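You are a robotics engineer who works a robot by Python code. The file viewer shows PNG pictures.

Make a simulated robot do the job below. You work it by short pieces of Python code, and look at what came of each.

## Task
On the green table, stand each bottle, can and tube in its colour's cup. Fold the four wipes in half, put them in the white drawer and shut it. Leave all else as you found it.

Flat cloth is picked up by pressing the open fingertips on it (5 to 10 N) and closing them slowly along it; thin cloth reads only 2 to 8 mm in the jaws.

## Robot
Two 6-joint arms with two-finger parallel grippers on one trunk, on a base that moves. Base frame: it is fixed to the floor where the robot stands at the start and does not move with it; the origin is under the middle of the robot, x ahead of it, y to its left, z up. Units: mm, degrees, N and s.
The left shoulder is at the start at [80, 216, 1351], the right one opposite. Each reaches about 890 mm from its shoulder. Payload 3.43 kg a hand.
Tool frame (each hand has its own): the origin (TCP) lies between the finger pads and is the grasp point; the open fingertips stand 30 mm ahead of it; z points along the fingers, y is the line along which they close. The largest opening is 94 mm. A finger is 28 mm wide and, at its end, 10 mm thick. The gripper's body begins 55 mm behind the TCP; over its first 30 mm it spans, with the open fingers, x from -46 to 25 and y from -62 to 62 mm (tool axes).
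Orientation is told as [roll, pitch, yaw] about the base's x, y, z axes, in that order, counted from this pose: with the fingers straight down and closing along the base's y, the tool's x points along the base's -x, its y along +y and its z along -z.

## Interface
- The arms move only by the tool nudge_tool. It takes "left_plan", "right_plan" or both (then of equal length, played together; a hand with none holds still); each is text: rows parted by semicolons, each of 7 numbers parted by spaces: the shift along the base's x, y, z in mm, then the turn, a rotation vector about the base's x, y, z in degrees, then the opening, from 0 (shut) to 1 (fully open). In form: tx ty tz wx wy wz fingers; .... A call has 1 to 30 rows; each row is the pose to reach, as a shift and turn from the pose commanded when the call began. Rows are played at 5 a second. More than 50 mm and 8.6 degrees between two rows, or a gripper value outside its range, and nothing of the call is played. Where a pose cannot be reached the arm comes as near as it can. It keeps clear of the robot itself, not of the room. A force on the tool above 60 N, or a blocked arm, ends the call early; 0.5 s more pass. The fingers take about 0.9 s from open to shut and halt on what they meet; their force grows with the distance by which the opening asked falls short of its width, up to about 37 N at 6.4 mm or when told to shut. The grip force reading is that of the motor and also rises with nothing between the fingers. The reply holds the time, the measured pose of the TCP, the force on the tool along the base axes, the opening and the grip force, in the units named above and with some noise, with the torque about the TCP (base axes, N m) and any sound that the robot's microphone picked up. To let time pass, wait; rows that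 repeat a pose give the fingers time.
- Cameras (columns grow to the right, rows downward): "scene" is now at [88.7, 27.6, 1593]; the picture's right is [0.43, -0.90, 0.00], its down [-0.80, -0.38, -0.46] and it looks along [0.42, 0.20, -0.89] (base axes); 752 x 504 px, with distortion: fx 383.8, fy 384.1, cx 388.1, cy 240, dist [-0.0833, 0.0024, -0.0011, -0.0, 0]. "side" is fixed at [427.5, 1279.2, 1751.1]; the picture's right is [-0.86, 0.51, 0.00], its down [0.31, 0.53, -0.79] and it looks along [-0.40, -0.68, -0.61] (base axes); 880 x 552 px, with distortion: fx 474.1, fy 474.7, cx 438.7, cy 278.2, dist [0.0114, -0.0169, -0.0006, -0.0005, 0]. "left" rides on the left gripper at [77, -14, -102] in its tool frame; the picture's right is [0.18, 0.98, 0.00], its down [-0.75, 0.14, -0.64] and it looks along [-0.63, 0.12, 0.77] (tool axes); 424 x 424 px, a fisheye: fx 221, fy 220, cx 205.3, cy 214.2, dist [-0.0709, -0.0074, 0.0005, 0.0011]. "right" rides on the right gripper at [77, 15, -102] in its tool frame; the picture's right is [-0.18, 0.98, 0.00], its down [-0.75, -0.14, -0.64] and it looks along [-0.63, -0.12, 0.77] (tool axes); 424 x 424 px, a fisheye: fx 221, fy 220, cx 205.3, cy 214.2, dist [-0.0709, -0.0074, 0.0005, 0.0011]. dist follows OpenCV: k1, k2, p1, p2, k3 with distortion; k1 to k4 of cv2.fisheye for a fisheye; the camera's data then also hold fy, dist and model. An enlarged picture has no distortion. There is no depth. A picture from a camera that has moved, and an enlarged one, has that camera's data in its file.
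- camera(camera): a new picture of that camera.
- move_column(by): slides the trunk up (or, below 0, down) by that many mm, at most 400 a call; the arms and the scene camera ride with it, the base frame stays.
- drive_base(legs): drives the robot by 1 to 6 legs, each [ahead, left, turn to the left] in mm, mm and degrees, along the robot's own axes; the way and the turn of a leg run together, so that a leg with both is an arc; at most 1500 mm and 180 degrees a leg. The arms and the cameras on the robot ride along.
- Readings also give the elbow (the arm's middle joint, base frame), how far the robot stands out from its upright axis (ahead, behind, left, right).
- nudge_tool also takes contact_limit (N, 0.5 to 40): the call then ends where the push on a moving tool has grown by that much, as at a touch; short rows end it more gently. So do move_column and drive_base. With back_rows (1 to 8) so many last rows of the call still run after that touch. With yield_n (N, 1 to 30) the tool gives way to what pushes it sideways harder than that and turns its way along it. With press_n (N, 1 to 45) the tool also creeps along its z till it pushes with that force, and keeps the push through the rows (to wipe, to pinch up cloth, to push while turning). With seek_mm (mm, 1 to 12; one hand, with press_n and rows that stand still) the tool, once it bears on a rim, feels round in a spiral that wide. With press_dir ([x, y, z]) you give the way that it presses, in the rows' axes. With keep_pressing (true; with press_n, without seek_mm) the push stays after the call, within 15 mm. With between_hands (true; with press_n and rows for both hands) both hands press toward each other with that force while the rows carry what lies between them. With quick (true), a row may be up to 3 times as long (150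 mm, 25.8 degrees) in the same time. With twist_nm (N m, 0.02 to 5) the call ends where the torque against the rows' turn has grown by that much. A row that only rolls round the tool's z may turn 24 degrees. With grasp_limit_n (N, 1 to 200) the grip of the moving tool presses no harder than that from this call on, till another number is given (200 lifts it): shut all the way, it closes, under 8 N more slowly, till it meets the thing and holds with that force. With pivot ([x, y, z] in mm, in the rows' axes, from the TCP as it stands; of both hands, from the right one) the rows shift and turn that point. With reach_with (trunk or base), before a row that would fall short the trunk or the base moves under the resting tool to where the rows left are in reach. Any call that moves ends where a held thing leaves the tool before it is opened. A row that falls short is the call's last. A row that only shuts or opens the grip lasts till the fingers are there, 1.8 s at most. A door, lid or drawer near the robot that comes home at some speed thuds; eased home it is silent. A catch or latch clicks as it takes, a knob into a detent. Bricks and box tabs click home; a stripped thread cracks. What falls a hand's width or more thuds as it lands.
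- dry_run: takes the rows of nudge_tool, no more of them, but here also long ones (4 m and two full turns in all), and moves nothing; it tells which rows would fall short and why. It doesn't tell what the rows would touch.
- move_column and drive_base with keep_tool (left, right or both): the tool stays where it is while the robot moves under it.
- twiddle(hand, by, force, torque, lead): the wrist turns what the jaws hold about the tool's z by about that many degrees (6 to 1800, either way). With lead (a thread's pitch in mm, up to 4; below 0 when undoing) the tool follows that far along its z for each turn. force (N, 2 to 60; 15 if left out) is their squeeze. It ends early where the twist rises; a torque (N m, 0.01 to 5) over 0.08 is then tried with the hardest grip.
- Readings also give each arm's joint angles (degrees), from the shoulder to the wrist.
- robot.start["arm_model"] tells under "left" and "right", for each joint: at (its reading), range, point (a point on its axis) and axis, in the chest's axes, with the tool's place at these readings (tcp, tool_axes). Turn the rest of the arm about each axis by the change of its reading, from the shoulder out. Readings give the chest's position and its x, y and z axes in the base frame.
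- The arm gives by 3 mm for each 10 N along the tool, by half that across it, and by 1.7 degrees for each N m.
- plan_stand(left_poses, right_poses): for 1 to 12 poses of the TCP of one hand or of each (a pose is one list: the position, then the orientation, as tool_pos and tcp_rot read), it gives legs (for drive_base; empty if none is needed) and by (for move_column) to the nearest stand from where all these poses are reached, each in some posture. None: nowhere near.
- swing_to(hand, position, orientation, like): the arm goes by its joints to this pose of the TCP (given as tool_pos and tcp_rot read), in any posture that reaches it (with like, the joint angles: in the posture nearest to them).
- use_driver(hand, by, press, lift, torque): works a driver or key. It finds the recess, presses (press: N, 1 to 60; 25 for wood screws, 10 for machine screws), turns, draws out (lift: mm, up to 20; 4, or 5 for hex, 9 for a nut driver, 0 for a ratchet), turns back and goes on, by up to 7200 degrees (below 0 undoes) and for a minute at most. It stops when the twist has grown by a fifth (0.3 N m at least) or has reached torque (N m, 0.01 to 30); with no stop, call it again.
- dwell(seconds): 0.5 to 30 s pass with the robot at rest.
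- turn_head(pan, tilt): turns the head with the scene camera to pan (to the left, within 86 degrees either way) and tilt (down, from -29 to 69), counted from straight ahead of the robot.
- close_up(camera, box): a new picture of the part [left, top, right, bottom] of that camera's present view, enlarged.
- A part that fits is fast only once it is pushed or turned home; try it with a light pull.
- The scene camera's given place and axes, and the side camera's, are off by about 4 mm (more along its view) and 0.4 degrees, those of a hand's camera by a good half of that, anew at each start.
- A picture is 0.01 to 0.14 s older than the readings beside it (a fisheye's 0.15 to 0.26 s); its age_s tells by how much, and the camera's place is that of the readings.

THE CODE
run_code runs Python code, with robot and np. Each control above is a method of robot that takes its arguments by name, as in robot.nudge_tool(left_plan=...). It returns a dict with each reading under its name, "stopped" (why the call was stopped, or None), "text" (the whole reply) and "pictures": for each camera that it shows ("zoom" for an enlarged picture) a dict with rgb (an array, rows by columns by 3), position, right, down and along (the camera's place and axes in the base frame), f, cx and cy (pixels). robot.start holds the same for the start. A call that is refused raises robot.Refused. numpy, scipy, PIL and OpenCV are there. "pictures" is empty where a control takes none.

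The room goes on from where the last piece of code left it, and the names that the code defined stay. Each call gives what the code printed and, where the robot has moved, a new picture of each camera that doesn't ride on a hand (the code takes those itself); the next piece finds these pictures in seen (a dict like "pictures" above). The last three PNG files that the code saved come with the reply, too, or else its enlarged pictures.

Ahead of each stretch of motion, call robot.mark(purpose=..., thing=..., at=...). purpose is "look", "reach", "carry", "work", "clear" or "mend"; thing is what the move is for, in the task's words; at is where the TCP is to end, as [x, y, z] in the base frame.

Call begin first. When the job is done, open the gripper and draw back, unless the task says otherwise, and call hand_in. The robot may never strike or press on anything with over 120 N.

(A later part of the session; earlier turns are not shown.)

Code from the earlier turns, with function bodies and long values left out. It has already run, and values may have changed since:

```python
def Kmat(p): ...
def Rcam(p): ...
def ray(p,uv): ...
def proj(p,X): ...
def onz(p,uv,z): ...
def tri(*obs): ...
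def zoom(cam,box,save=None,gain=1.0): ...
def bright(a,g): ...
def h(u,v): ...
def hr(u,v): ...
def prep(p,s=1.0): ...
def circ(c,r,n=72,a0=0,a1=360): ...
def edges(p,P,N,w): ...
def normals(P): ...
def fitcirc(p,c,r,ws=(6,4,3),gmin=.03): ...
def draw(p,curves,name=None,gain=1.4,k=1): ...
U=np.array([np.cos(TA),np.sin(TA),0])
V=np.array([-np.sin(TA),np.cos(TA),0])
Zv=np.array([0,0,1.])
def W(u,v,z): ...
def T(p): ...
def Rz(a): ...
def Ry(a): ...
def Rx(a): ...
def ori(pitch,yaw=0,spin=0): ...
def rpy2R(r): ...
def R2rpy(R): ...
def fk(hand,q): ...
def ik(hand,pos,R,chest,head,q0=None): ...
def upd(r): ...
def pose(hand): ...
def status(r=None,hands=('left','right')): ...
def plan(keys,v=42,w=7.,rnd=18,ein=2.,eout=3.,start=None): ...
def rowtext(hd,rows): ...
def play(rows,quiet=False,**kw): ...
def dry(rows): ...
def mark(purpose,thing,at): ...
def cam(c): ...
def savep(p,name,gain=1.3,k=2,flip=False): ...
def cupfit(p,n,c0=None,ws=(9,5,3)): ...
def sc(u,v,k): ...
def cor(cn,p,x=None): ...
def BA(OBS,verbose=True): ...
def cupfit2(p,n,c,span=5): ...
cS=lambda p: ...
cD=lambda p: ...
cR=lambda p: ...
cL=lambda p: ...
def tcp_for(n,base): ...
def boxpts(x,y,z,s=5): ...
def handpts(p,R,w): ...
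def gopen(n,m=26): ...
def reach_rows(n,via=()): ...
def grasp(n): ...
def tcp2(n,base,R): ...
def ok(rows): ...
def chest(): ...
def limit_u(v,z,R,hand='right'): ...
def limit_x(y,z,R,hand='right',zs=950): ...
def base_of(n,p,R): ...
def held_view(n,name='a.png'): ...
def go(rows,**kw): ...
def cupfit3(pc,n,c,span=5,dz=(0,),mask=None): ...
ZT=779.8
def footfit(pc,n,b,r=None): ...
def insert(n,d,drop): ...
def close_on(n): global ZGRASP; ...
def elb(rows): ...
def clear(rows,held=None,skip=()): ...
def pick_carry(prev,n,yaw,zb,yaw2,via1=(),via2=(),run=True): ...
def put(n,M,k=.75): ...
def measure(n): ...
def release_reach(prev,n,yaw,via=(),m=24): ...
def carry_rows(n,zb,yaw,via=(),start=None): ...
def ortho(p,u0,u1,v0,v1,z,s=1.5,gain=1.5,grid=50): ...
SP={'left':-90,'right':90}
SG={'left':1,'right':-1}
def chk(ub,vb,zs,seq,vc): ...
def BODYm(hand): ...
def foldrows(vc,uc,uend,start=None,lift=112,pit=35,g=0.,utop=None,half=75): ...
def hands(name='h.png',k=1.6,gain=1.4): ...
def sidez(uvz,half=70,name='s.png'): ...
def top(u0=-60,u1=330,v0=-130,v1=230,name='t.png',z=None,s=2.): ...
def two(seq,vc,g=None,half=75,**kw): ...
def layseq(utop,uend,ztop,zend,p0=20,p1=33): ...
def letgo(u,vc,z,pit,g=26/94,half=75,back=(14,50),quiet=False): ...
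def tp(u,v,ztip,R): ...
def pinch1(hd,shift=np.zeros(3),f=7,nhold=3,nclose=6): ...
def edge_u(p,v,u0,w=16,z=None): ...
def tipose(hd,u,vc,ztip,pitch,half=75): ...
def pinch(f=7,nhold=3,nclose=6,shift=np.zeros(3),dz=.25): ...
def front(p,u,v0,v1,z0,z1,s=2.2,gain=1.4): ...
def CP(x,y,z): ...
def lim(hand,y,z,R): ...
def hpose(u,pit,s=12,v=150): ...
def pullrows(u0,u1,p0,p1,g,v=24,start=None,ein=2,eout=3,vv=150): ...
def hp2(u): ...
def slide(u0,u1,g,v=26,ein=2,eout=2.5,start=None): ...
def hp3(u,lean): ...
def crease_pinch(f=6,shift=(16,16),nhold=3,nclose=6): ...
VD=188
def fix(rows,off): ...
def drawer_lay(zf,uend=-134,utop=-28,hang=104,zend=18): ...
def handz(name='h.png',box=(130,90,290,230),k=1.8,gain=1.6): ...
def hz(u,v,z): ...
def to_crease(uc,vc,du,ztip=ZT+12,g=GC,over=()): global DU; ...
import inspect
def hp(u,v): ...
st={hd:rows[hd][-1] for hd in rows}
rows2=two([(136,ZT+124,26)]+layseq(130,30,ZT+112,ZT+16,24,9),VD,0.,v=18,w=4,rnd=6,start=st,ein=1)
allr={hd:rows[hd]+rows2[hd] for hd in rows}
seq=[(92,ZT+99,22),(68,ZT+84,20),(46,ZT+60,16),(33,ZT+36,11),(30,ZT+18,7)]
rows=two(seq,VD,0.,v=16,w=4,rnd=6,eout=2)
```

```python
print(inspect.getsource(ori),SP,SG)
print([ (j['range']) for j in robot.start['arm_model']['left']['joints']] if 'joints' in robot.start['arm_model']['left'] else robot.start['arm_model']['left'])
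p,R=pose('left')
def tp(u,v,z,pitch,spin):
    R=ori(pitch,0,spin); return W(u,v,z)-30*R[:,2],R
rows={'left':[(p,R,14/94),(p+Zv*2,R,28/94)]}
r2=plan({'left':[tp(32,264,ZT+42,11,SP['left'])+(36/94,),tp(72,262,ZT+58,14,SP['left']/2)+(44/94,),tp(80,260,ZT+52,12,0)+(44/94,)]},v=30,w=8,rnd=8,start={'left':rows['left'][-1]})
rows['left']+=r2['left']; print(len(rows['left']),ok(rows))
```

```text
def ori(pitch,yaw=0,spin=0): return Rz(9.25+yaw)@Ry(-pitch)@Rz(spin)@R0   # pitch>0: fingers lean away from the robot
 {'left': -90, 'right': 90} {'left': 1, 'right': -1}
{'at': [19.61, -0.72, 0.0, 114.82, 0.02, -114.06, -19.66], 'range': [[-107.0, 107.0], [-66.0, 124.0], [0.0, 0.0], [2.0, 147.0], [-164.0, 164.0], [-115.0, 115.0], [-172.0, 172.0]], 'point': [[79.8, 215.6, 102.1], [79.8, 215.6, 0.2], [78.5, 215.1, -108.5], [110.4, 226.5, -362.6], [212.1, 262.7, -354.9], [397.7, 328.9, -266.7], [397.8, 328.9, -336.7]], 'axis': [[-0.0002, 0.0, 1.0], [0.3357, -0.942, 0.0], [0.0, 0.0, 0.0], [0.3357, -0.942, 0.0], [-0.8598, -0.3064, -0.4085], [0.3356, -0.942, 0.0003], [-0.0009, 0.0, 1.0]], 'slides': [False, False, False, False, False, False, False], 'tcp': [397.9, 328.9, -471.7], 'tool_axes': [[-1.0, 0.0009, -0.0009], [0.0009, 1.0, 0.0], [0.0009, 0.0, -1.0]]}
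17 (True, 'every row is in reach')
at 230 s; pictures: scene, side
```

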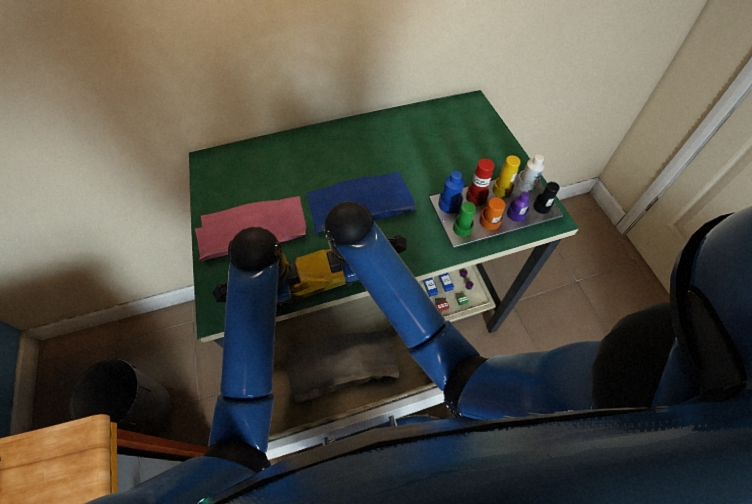

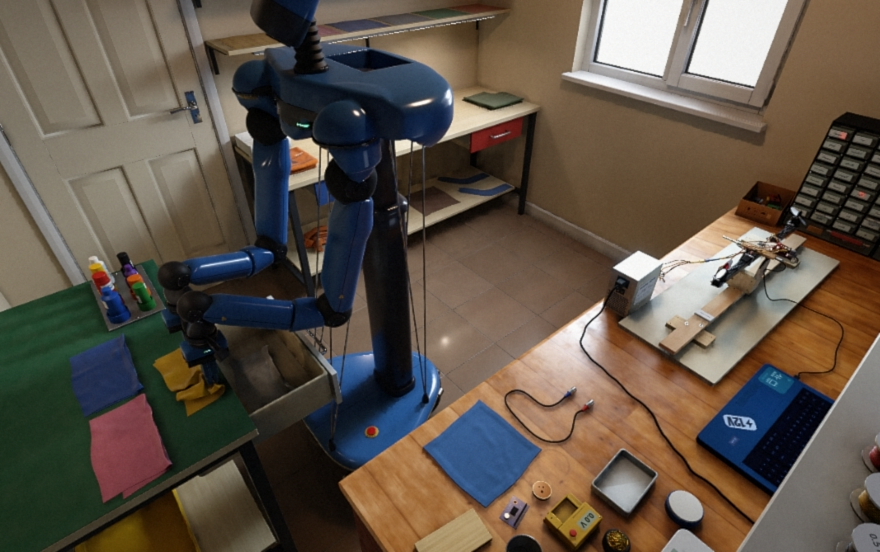

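```python
mark('mend','yellow wipe',W(40,264,ZT+80))
rows={'left':[(p,R,16/94),(p+Zv*2,R,30/94)]}
r2=plan({'left':[tp(30,264,ZT+38,10,SP['left'])+(36/94,),tp(44,264,ZT+54,13,SP['left'])+(40/94,)]},v=20,w=8,rnd=5,ein=1,eout=2,start={'left':rows['left'][-1]})
rows['left']+=r2['left']; r=go(rows)
PS=sidez((70,250,ZT+10),40); handz('h.png',box=(130,70,310,250),k=2,gain=1.5)
```

```text
t 232.2 stopped: None chest [-447.9  177.9 1285.8]
  left uvz [ 38.3 263.6 863.4] rot [12.5, -0.1, -80.8] F [-1.7, 0.1, -2.0] w 39.8 gf 0.0 q [-19.7, 8.9, 0.0, 111.8, -4.3, -108.9, -72.2]
at 232 s; pictures: scene, side, s.png, h.png
```

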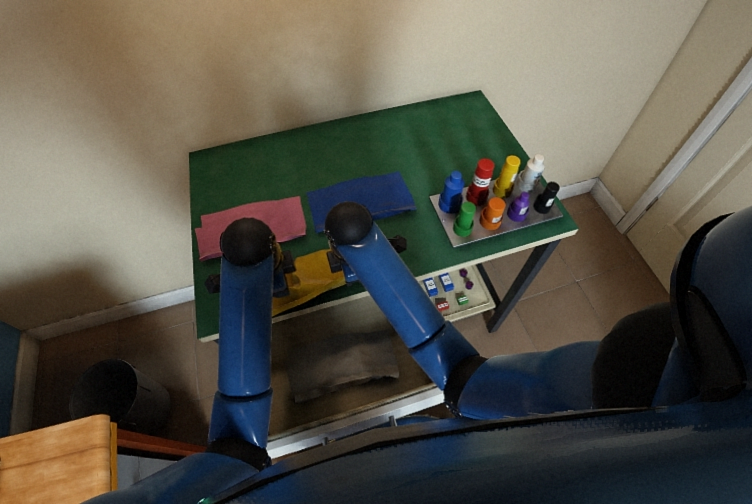

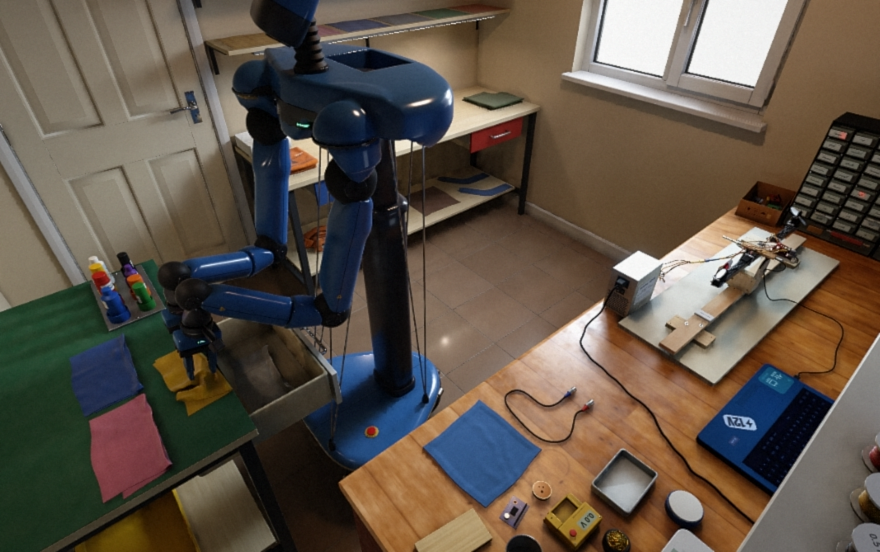

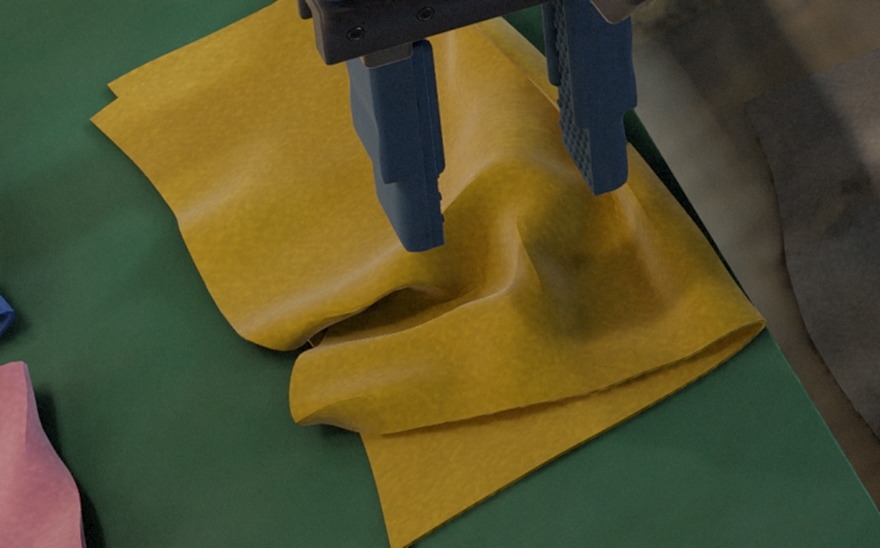

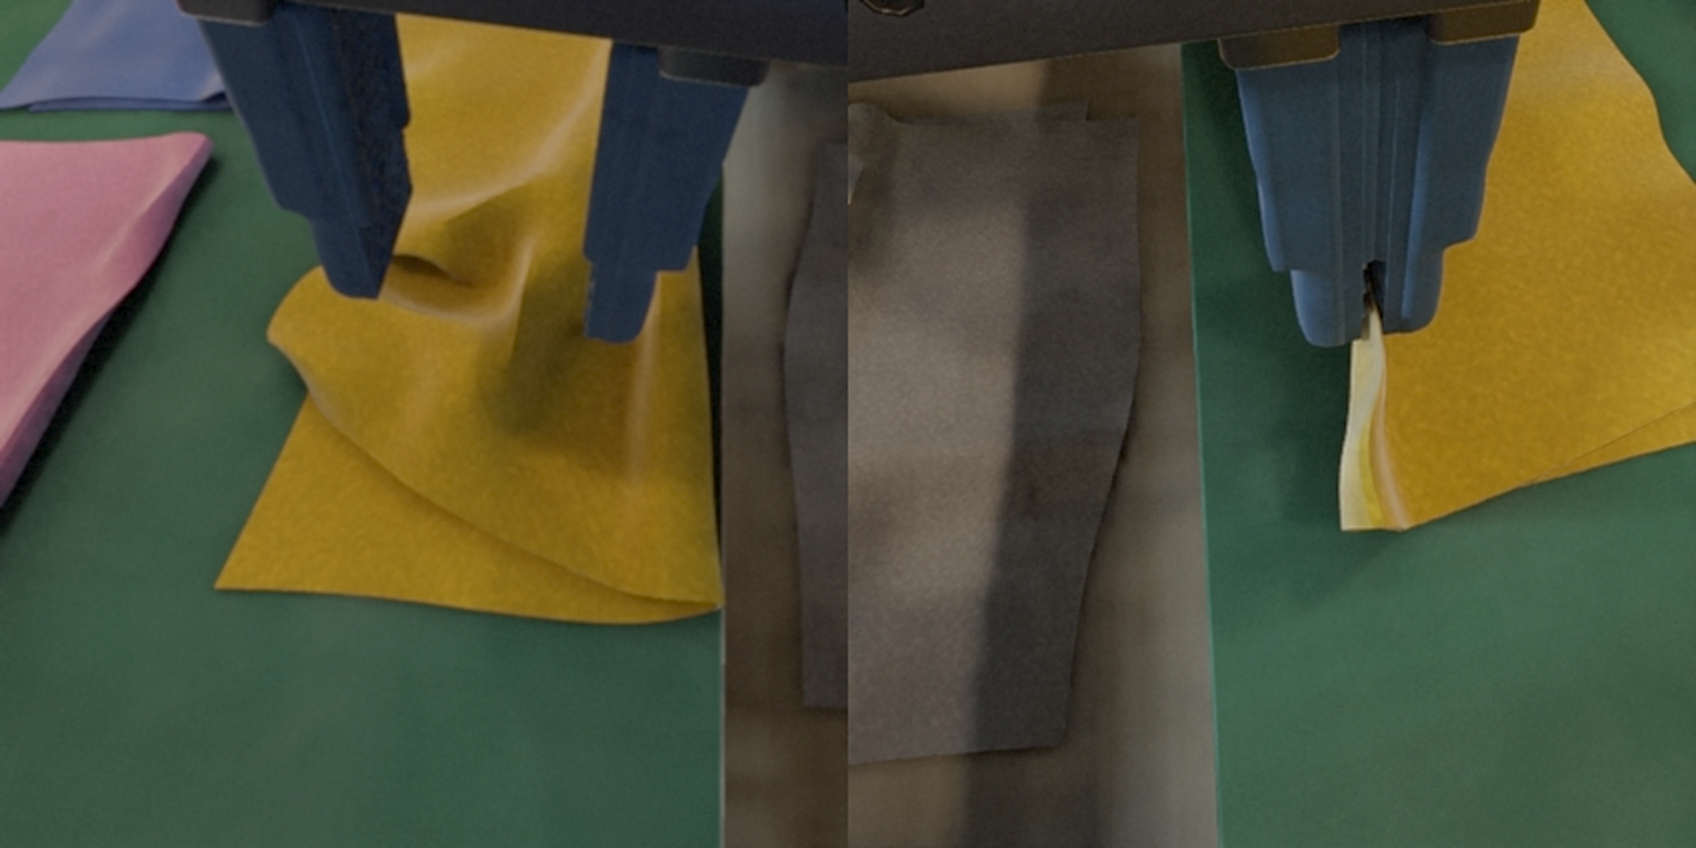

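```python
D_=cD(PS)
for nm,a,b in[('botL',(216,587),(392,549)),('creaseL',(720,605),(766,322)),('nose',(268,336),(294,422)),('kink',(516,330),(520,230))]:
    X,e=tri(hp(*a),(D_,b)); print(nm,T(X),e)
for nm,b in[('topR',(90,120)),('botR',(107,84)),('gap',(312,345)),('edge',(360,433)),('edge2',(500,412))]: print(nm,T(onz(D_,b,ZT+3)),T(onz(D_,b,ZT+12)))
PS2=sidez((105,240,ZT+8),14,'s.png')
p=top(-40,200,30,350,s=2.6)
```

```text
botL [110.5 322.7 785.5] [2.5 2.5]
creaseL [ -0.3 308.5 782.1] [4. 4.]
nose [117.8 266.7 794.1] [2.4 2.4]
kink [ 43.1 273.7 827. ] [0.6 0.6]
topR [131.   93.5 782.8] [130.6 104.3 791.8]
botR [122.6  80.6 782.8] [122.4  91.5 791.8]
gap [104.  231.8 782.8] [104.  241.3 791.8]
edge [103.1 274.6 782.8] [103.  283.7 791.8]
edge2 [ 68.9 293.  782.8] [ 69.1 301.9 791.8]
at 232 s; pictures: s.png, t.png
```

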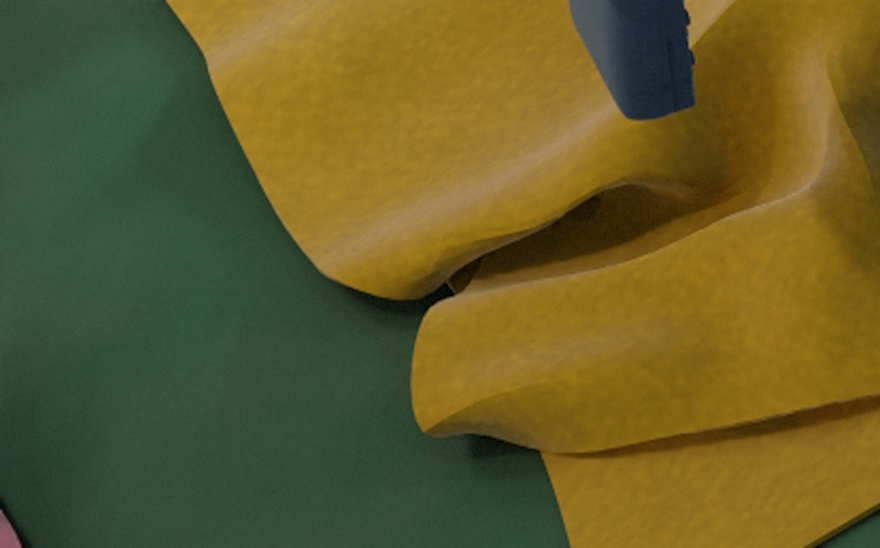

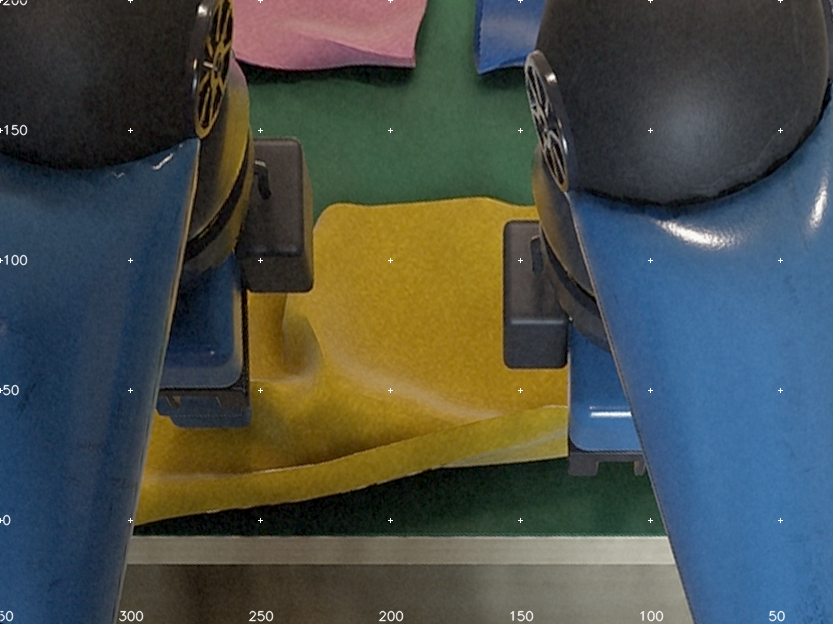

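```python
mark('mend','yellow wipe',W(67,282,ZT+33))
rows=plan({'left':[tp(64,280,ZT+30,7,SP['left']-12)+(32/94,),tp(67,282,ZT+6,2,SP['left']-15)+(32/94,)]},v=20,w=6,rnd=5,ein=1.5,eout=3)
R_=rows['left'][-1][1]; print(R_[:,1]@U,R_[:,1]@V)
r=go(rows)
PS=sidez((70,270,ZT+10),34); handz('h.png',box=(130,70,310,250),k=2,gain=1.5)
```

```text
0.9653374103741356 -0.2588190451025207
t 234.2 stopped: None chest [-447.8  177.9 1285.8]
  left uvz [ 65.5 281.5 815.3] rot [2.3, 0.6, -95.6] F [0.2, 1.4, 0.2] w 31.9 gf 0.1 q [-14.8, 14.9, 0.0, 95.4, -0.6, -108.0, -90.4]
at 234 s; pictures: scene, side, s.png, h.png
```

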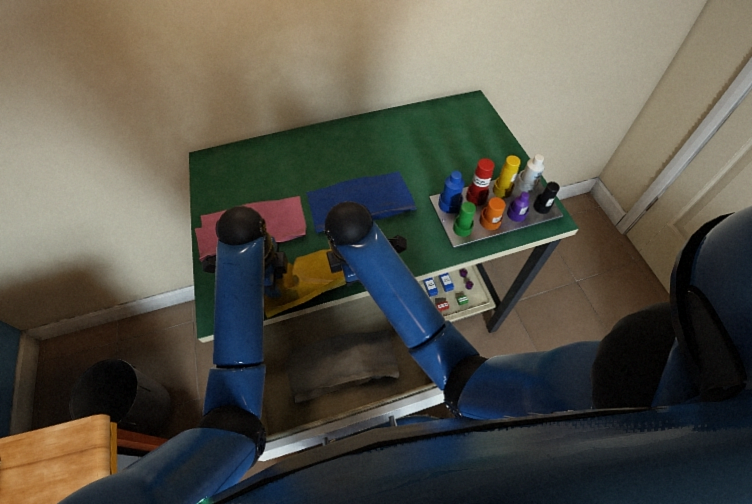

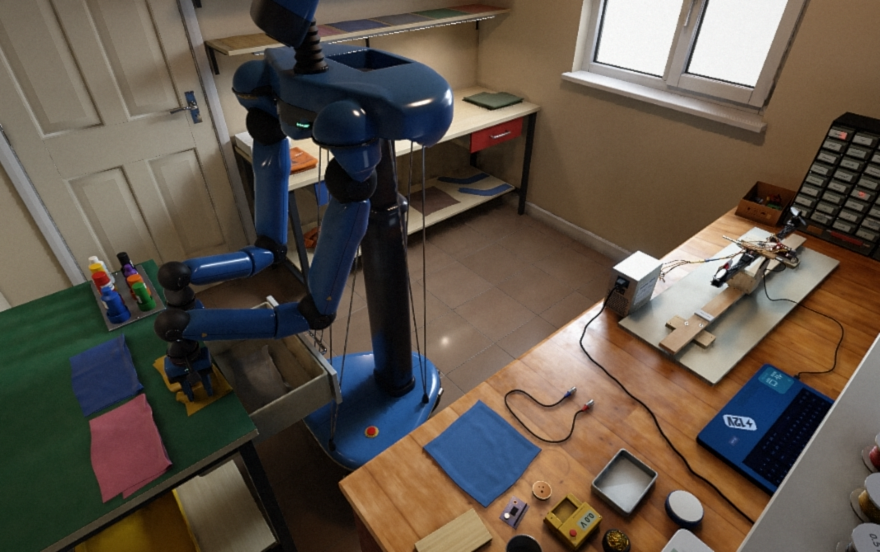

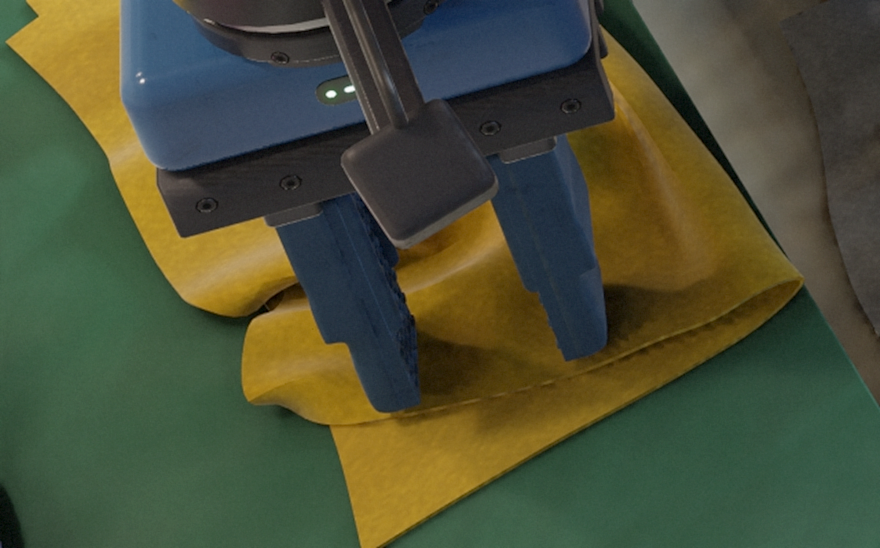

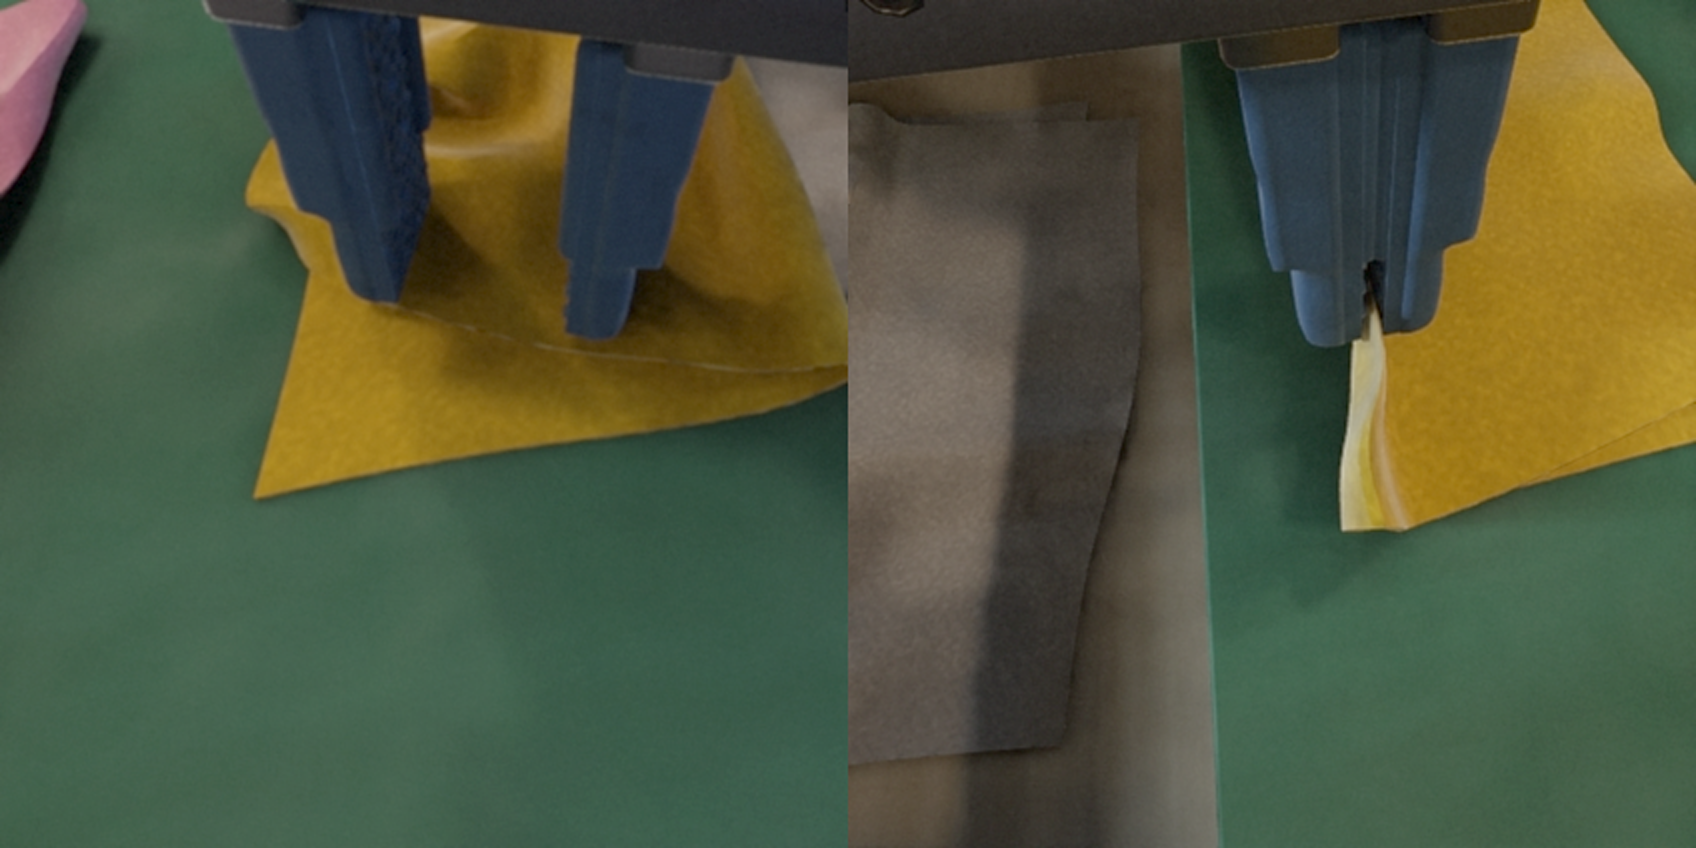

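```python
r=pinch1('left',f=5,nhold=3,nclose=5)
PS=sidez((70,270,ZT+10),34); handz('h.png',box=(130,70,310,250),k=2,gain=1.5)
```

```text
t 242.0 stopped: None chest [-448.6  177.8 1285.8]
  left uvz [ 64.8 281.4 812.6] rot [2.4, 0.8, -95.6] F [-0.5, 1.6, 4.5] w 2.9 gf 5.5 q [-14.8, 14.7, 0.0, 95.1, -0.8, -107.4, -90.3]
at 242 s; pictures: scene, side, s.png, h.png
```

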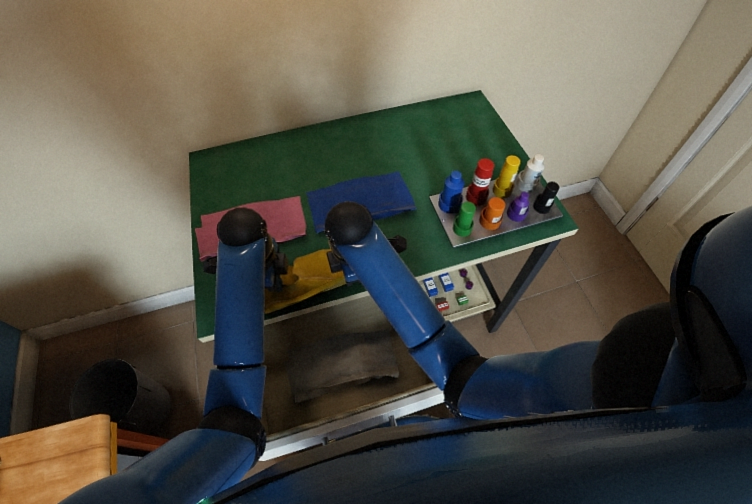

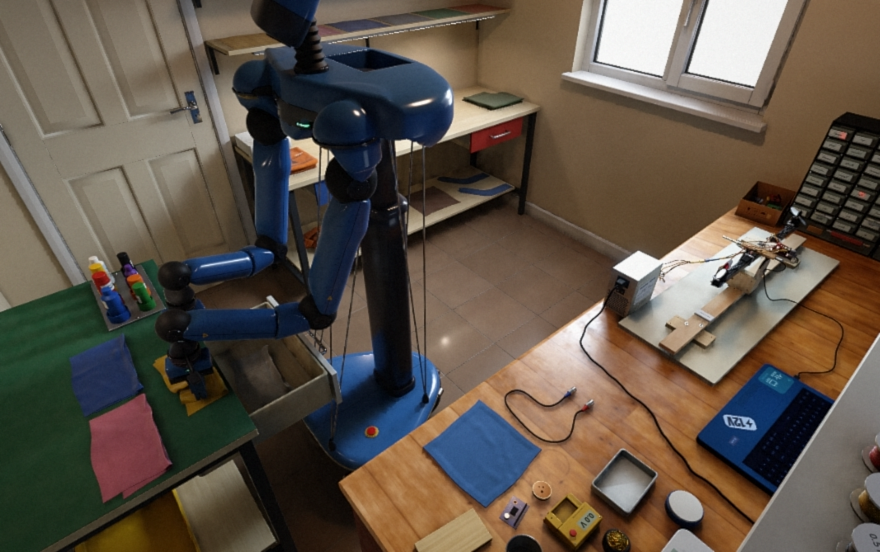

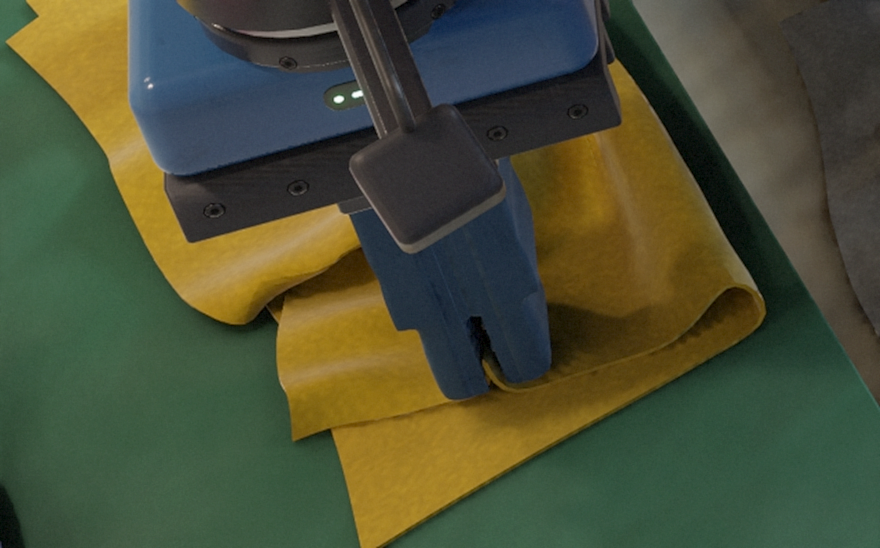

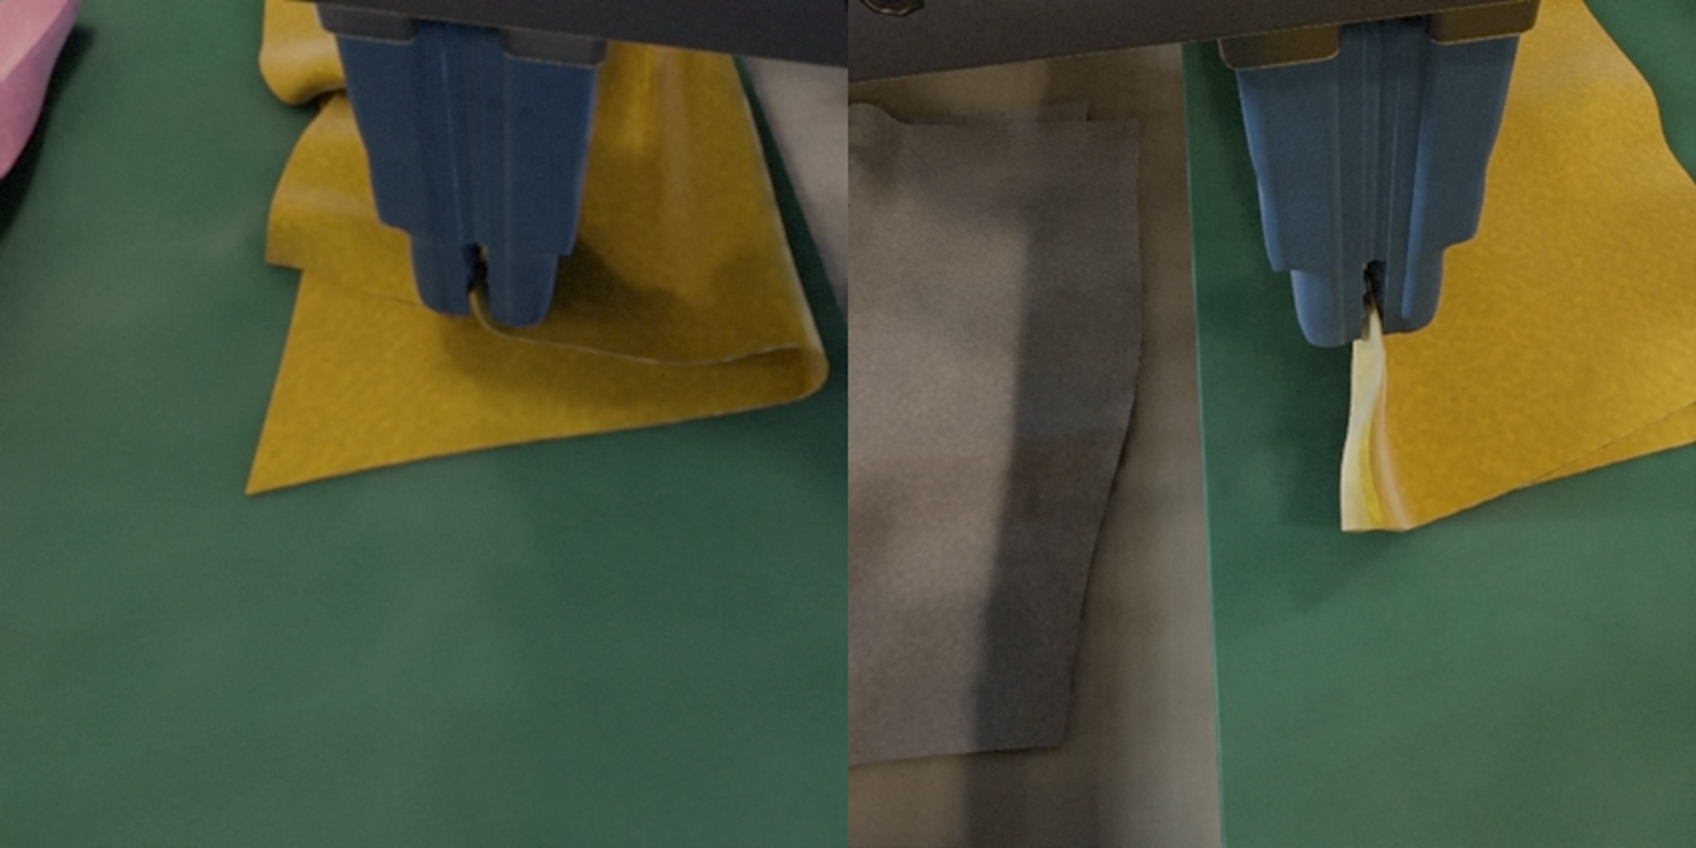

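```python
mark('mend','yellow wipe',W(56,314,ZT+38))
rows=plan({'left':[tp(65,286,ZT+18,4,SP['left']-11)+(0.,),tp(60,312,ZT+19,4,SP['left']+7)+(0.,),tp(56,314,ZT+9,3,SP['left']+10)+(0.,)]},v=12,w=4,rnd=4,ein=1.5,eout=2)
r=go(rows)
PS=sidez((70,260,ZT+10),42); handz('h.png',box=(130,70,310,250),k=2,gain=1.5); p_=top(-40,200,30,350,s=2.6)
```

```text
t 244.3 stopped: None chest [-447.7  177.8 1285.8]
  left uvz [ 55.7 314.4 815.7] rot [2.5, -0.9, -70.6] F [1.3, -4.9, 0.8] w 2.9 gf 6.1 q [-10.6, 12.1, 0.0, 99.3, -0.1, -108.7, -69.2]
at 244 s; pictures: scene, side, s.png, h.png, t.png
```

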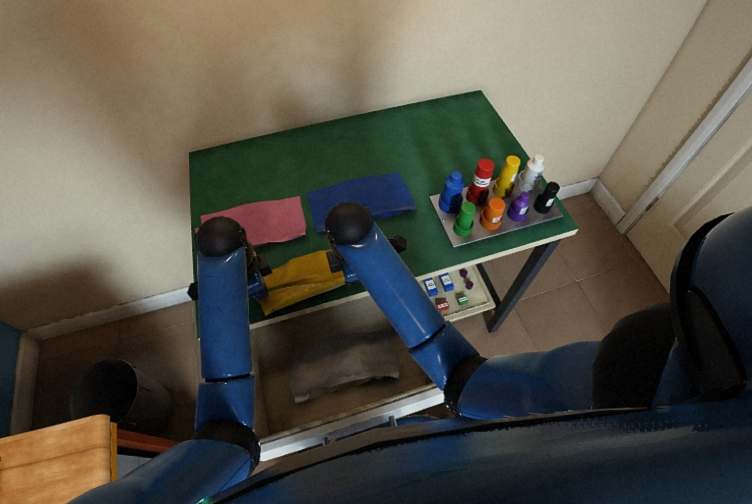

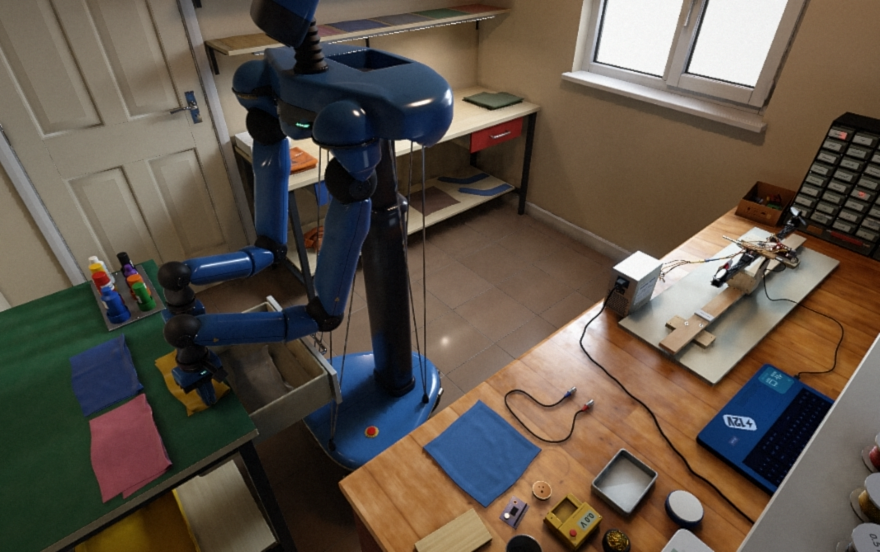

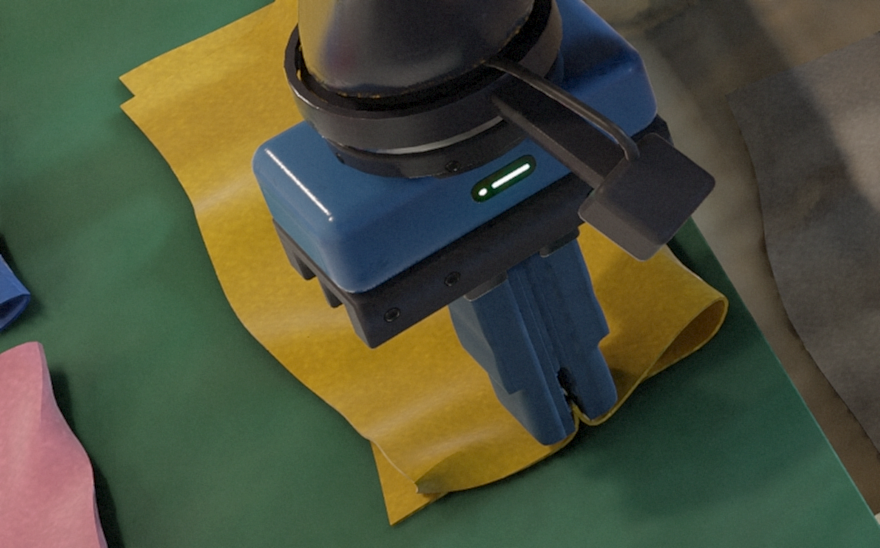

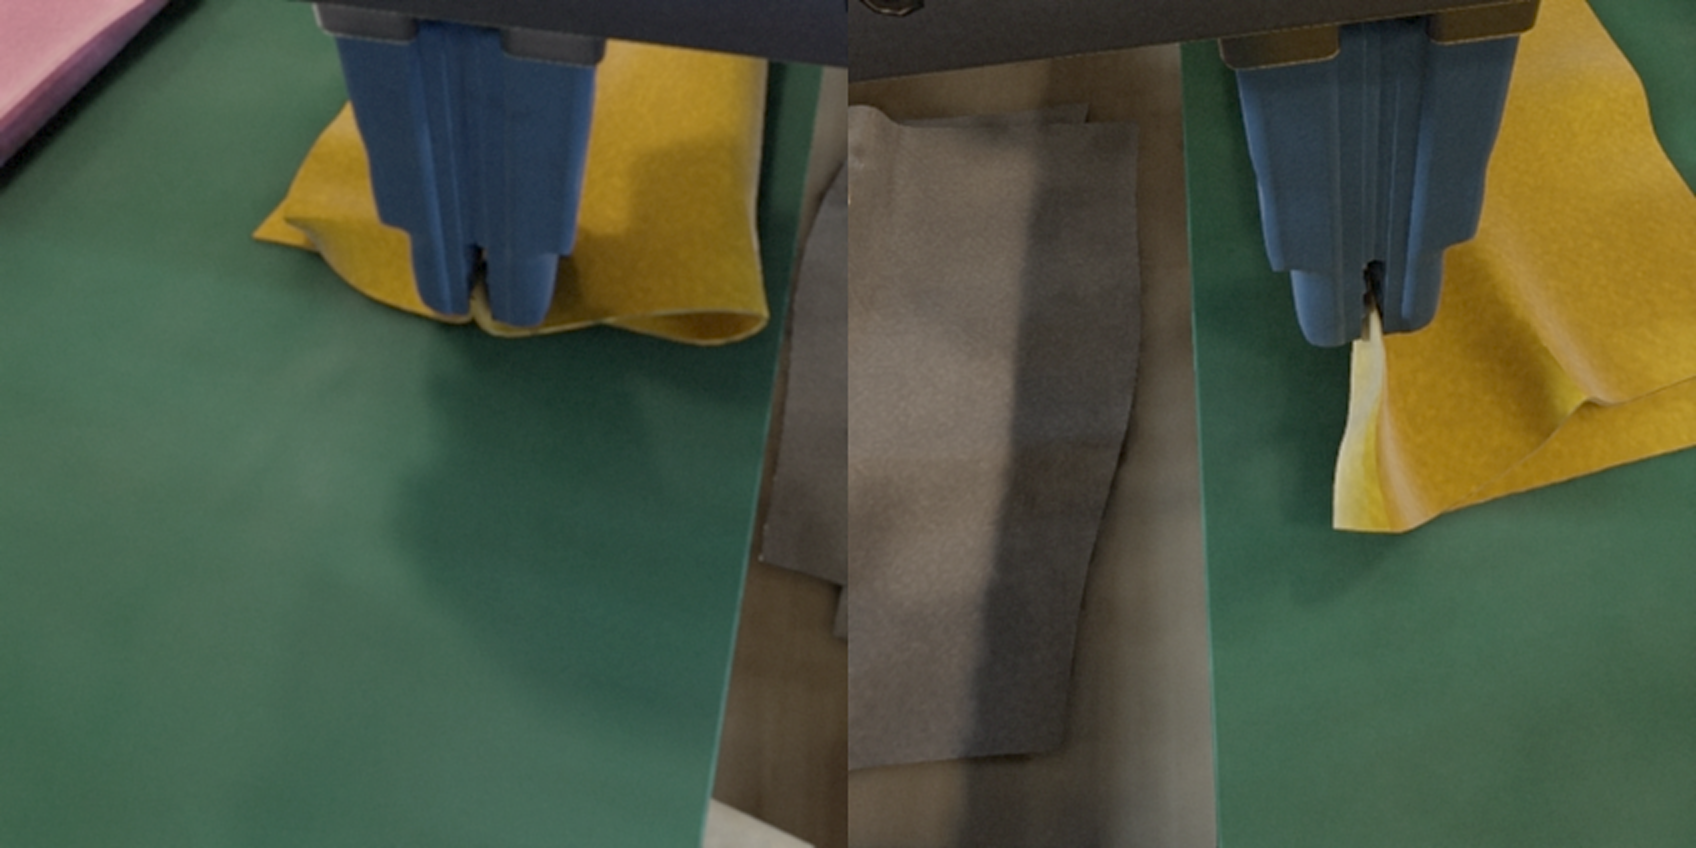

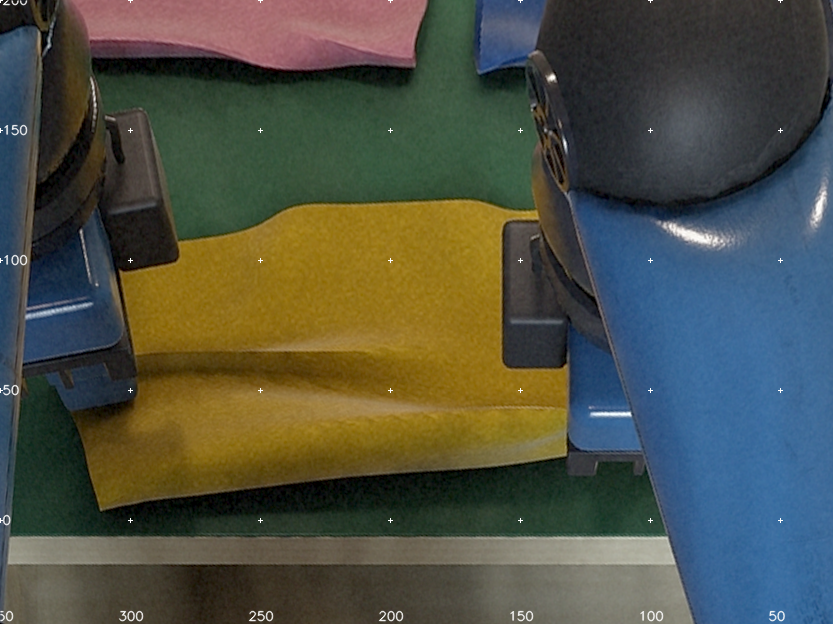

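```python
mark('mend','yellow wipe',W(25,268,ZT+55))
S=SP['left']
rows={'left':[tp(54,310,ZT+11,3,S+7)+(0.,),tp(52,306,ZT+8,3,S+4)+(0.,),tp(52,306,ZT+6,3,S+4)+(12/94,),tp(52,306,ZT+6,3,S+4)+(24/94,),tp(52,306,ZT+8,3,S+4)+(32/94,)]}
r2=plan({'left':[tp(50,304,ZT+30,7,S+4)+(38/94,),tp(28,268,ZT+32,7,S+3)+(38/94,)]},v=20,w=6,rnd=6,ein=1,eout=2,start={'left':rows['left'][-1]})
rows['left']+=r2['left']; r=go(rows)
PS=sidez((70,250,ZT+10),46); handz('h.png',box=(130,50,310,230),k=2,gain=1.5); p_=top(-40,200,30,350,s=2.6)
```

```text
t 246.7 stopped: None chest [-447.9  177.8 1285.8]
  left uvz [ 23.9 267.8 842. ] rot [7.2, -0.2, -77.8] F [1.5, 2.1, -1.4] w 37.9 gf 0.0 q [-19.0, 8.2, 0.0, 109.2, -2.7, -110.6, -69.1]
at 247 s; pictures: scene, side, s.png, h.png, t.png
```

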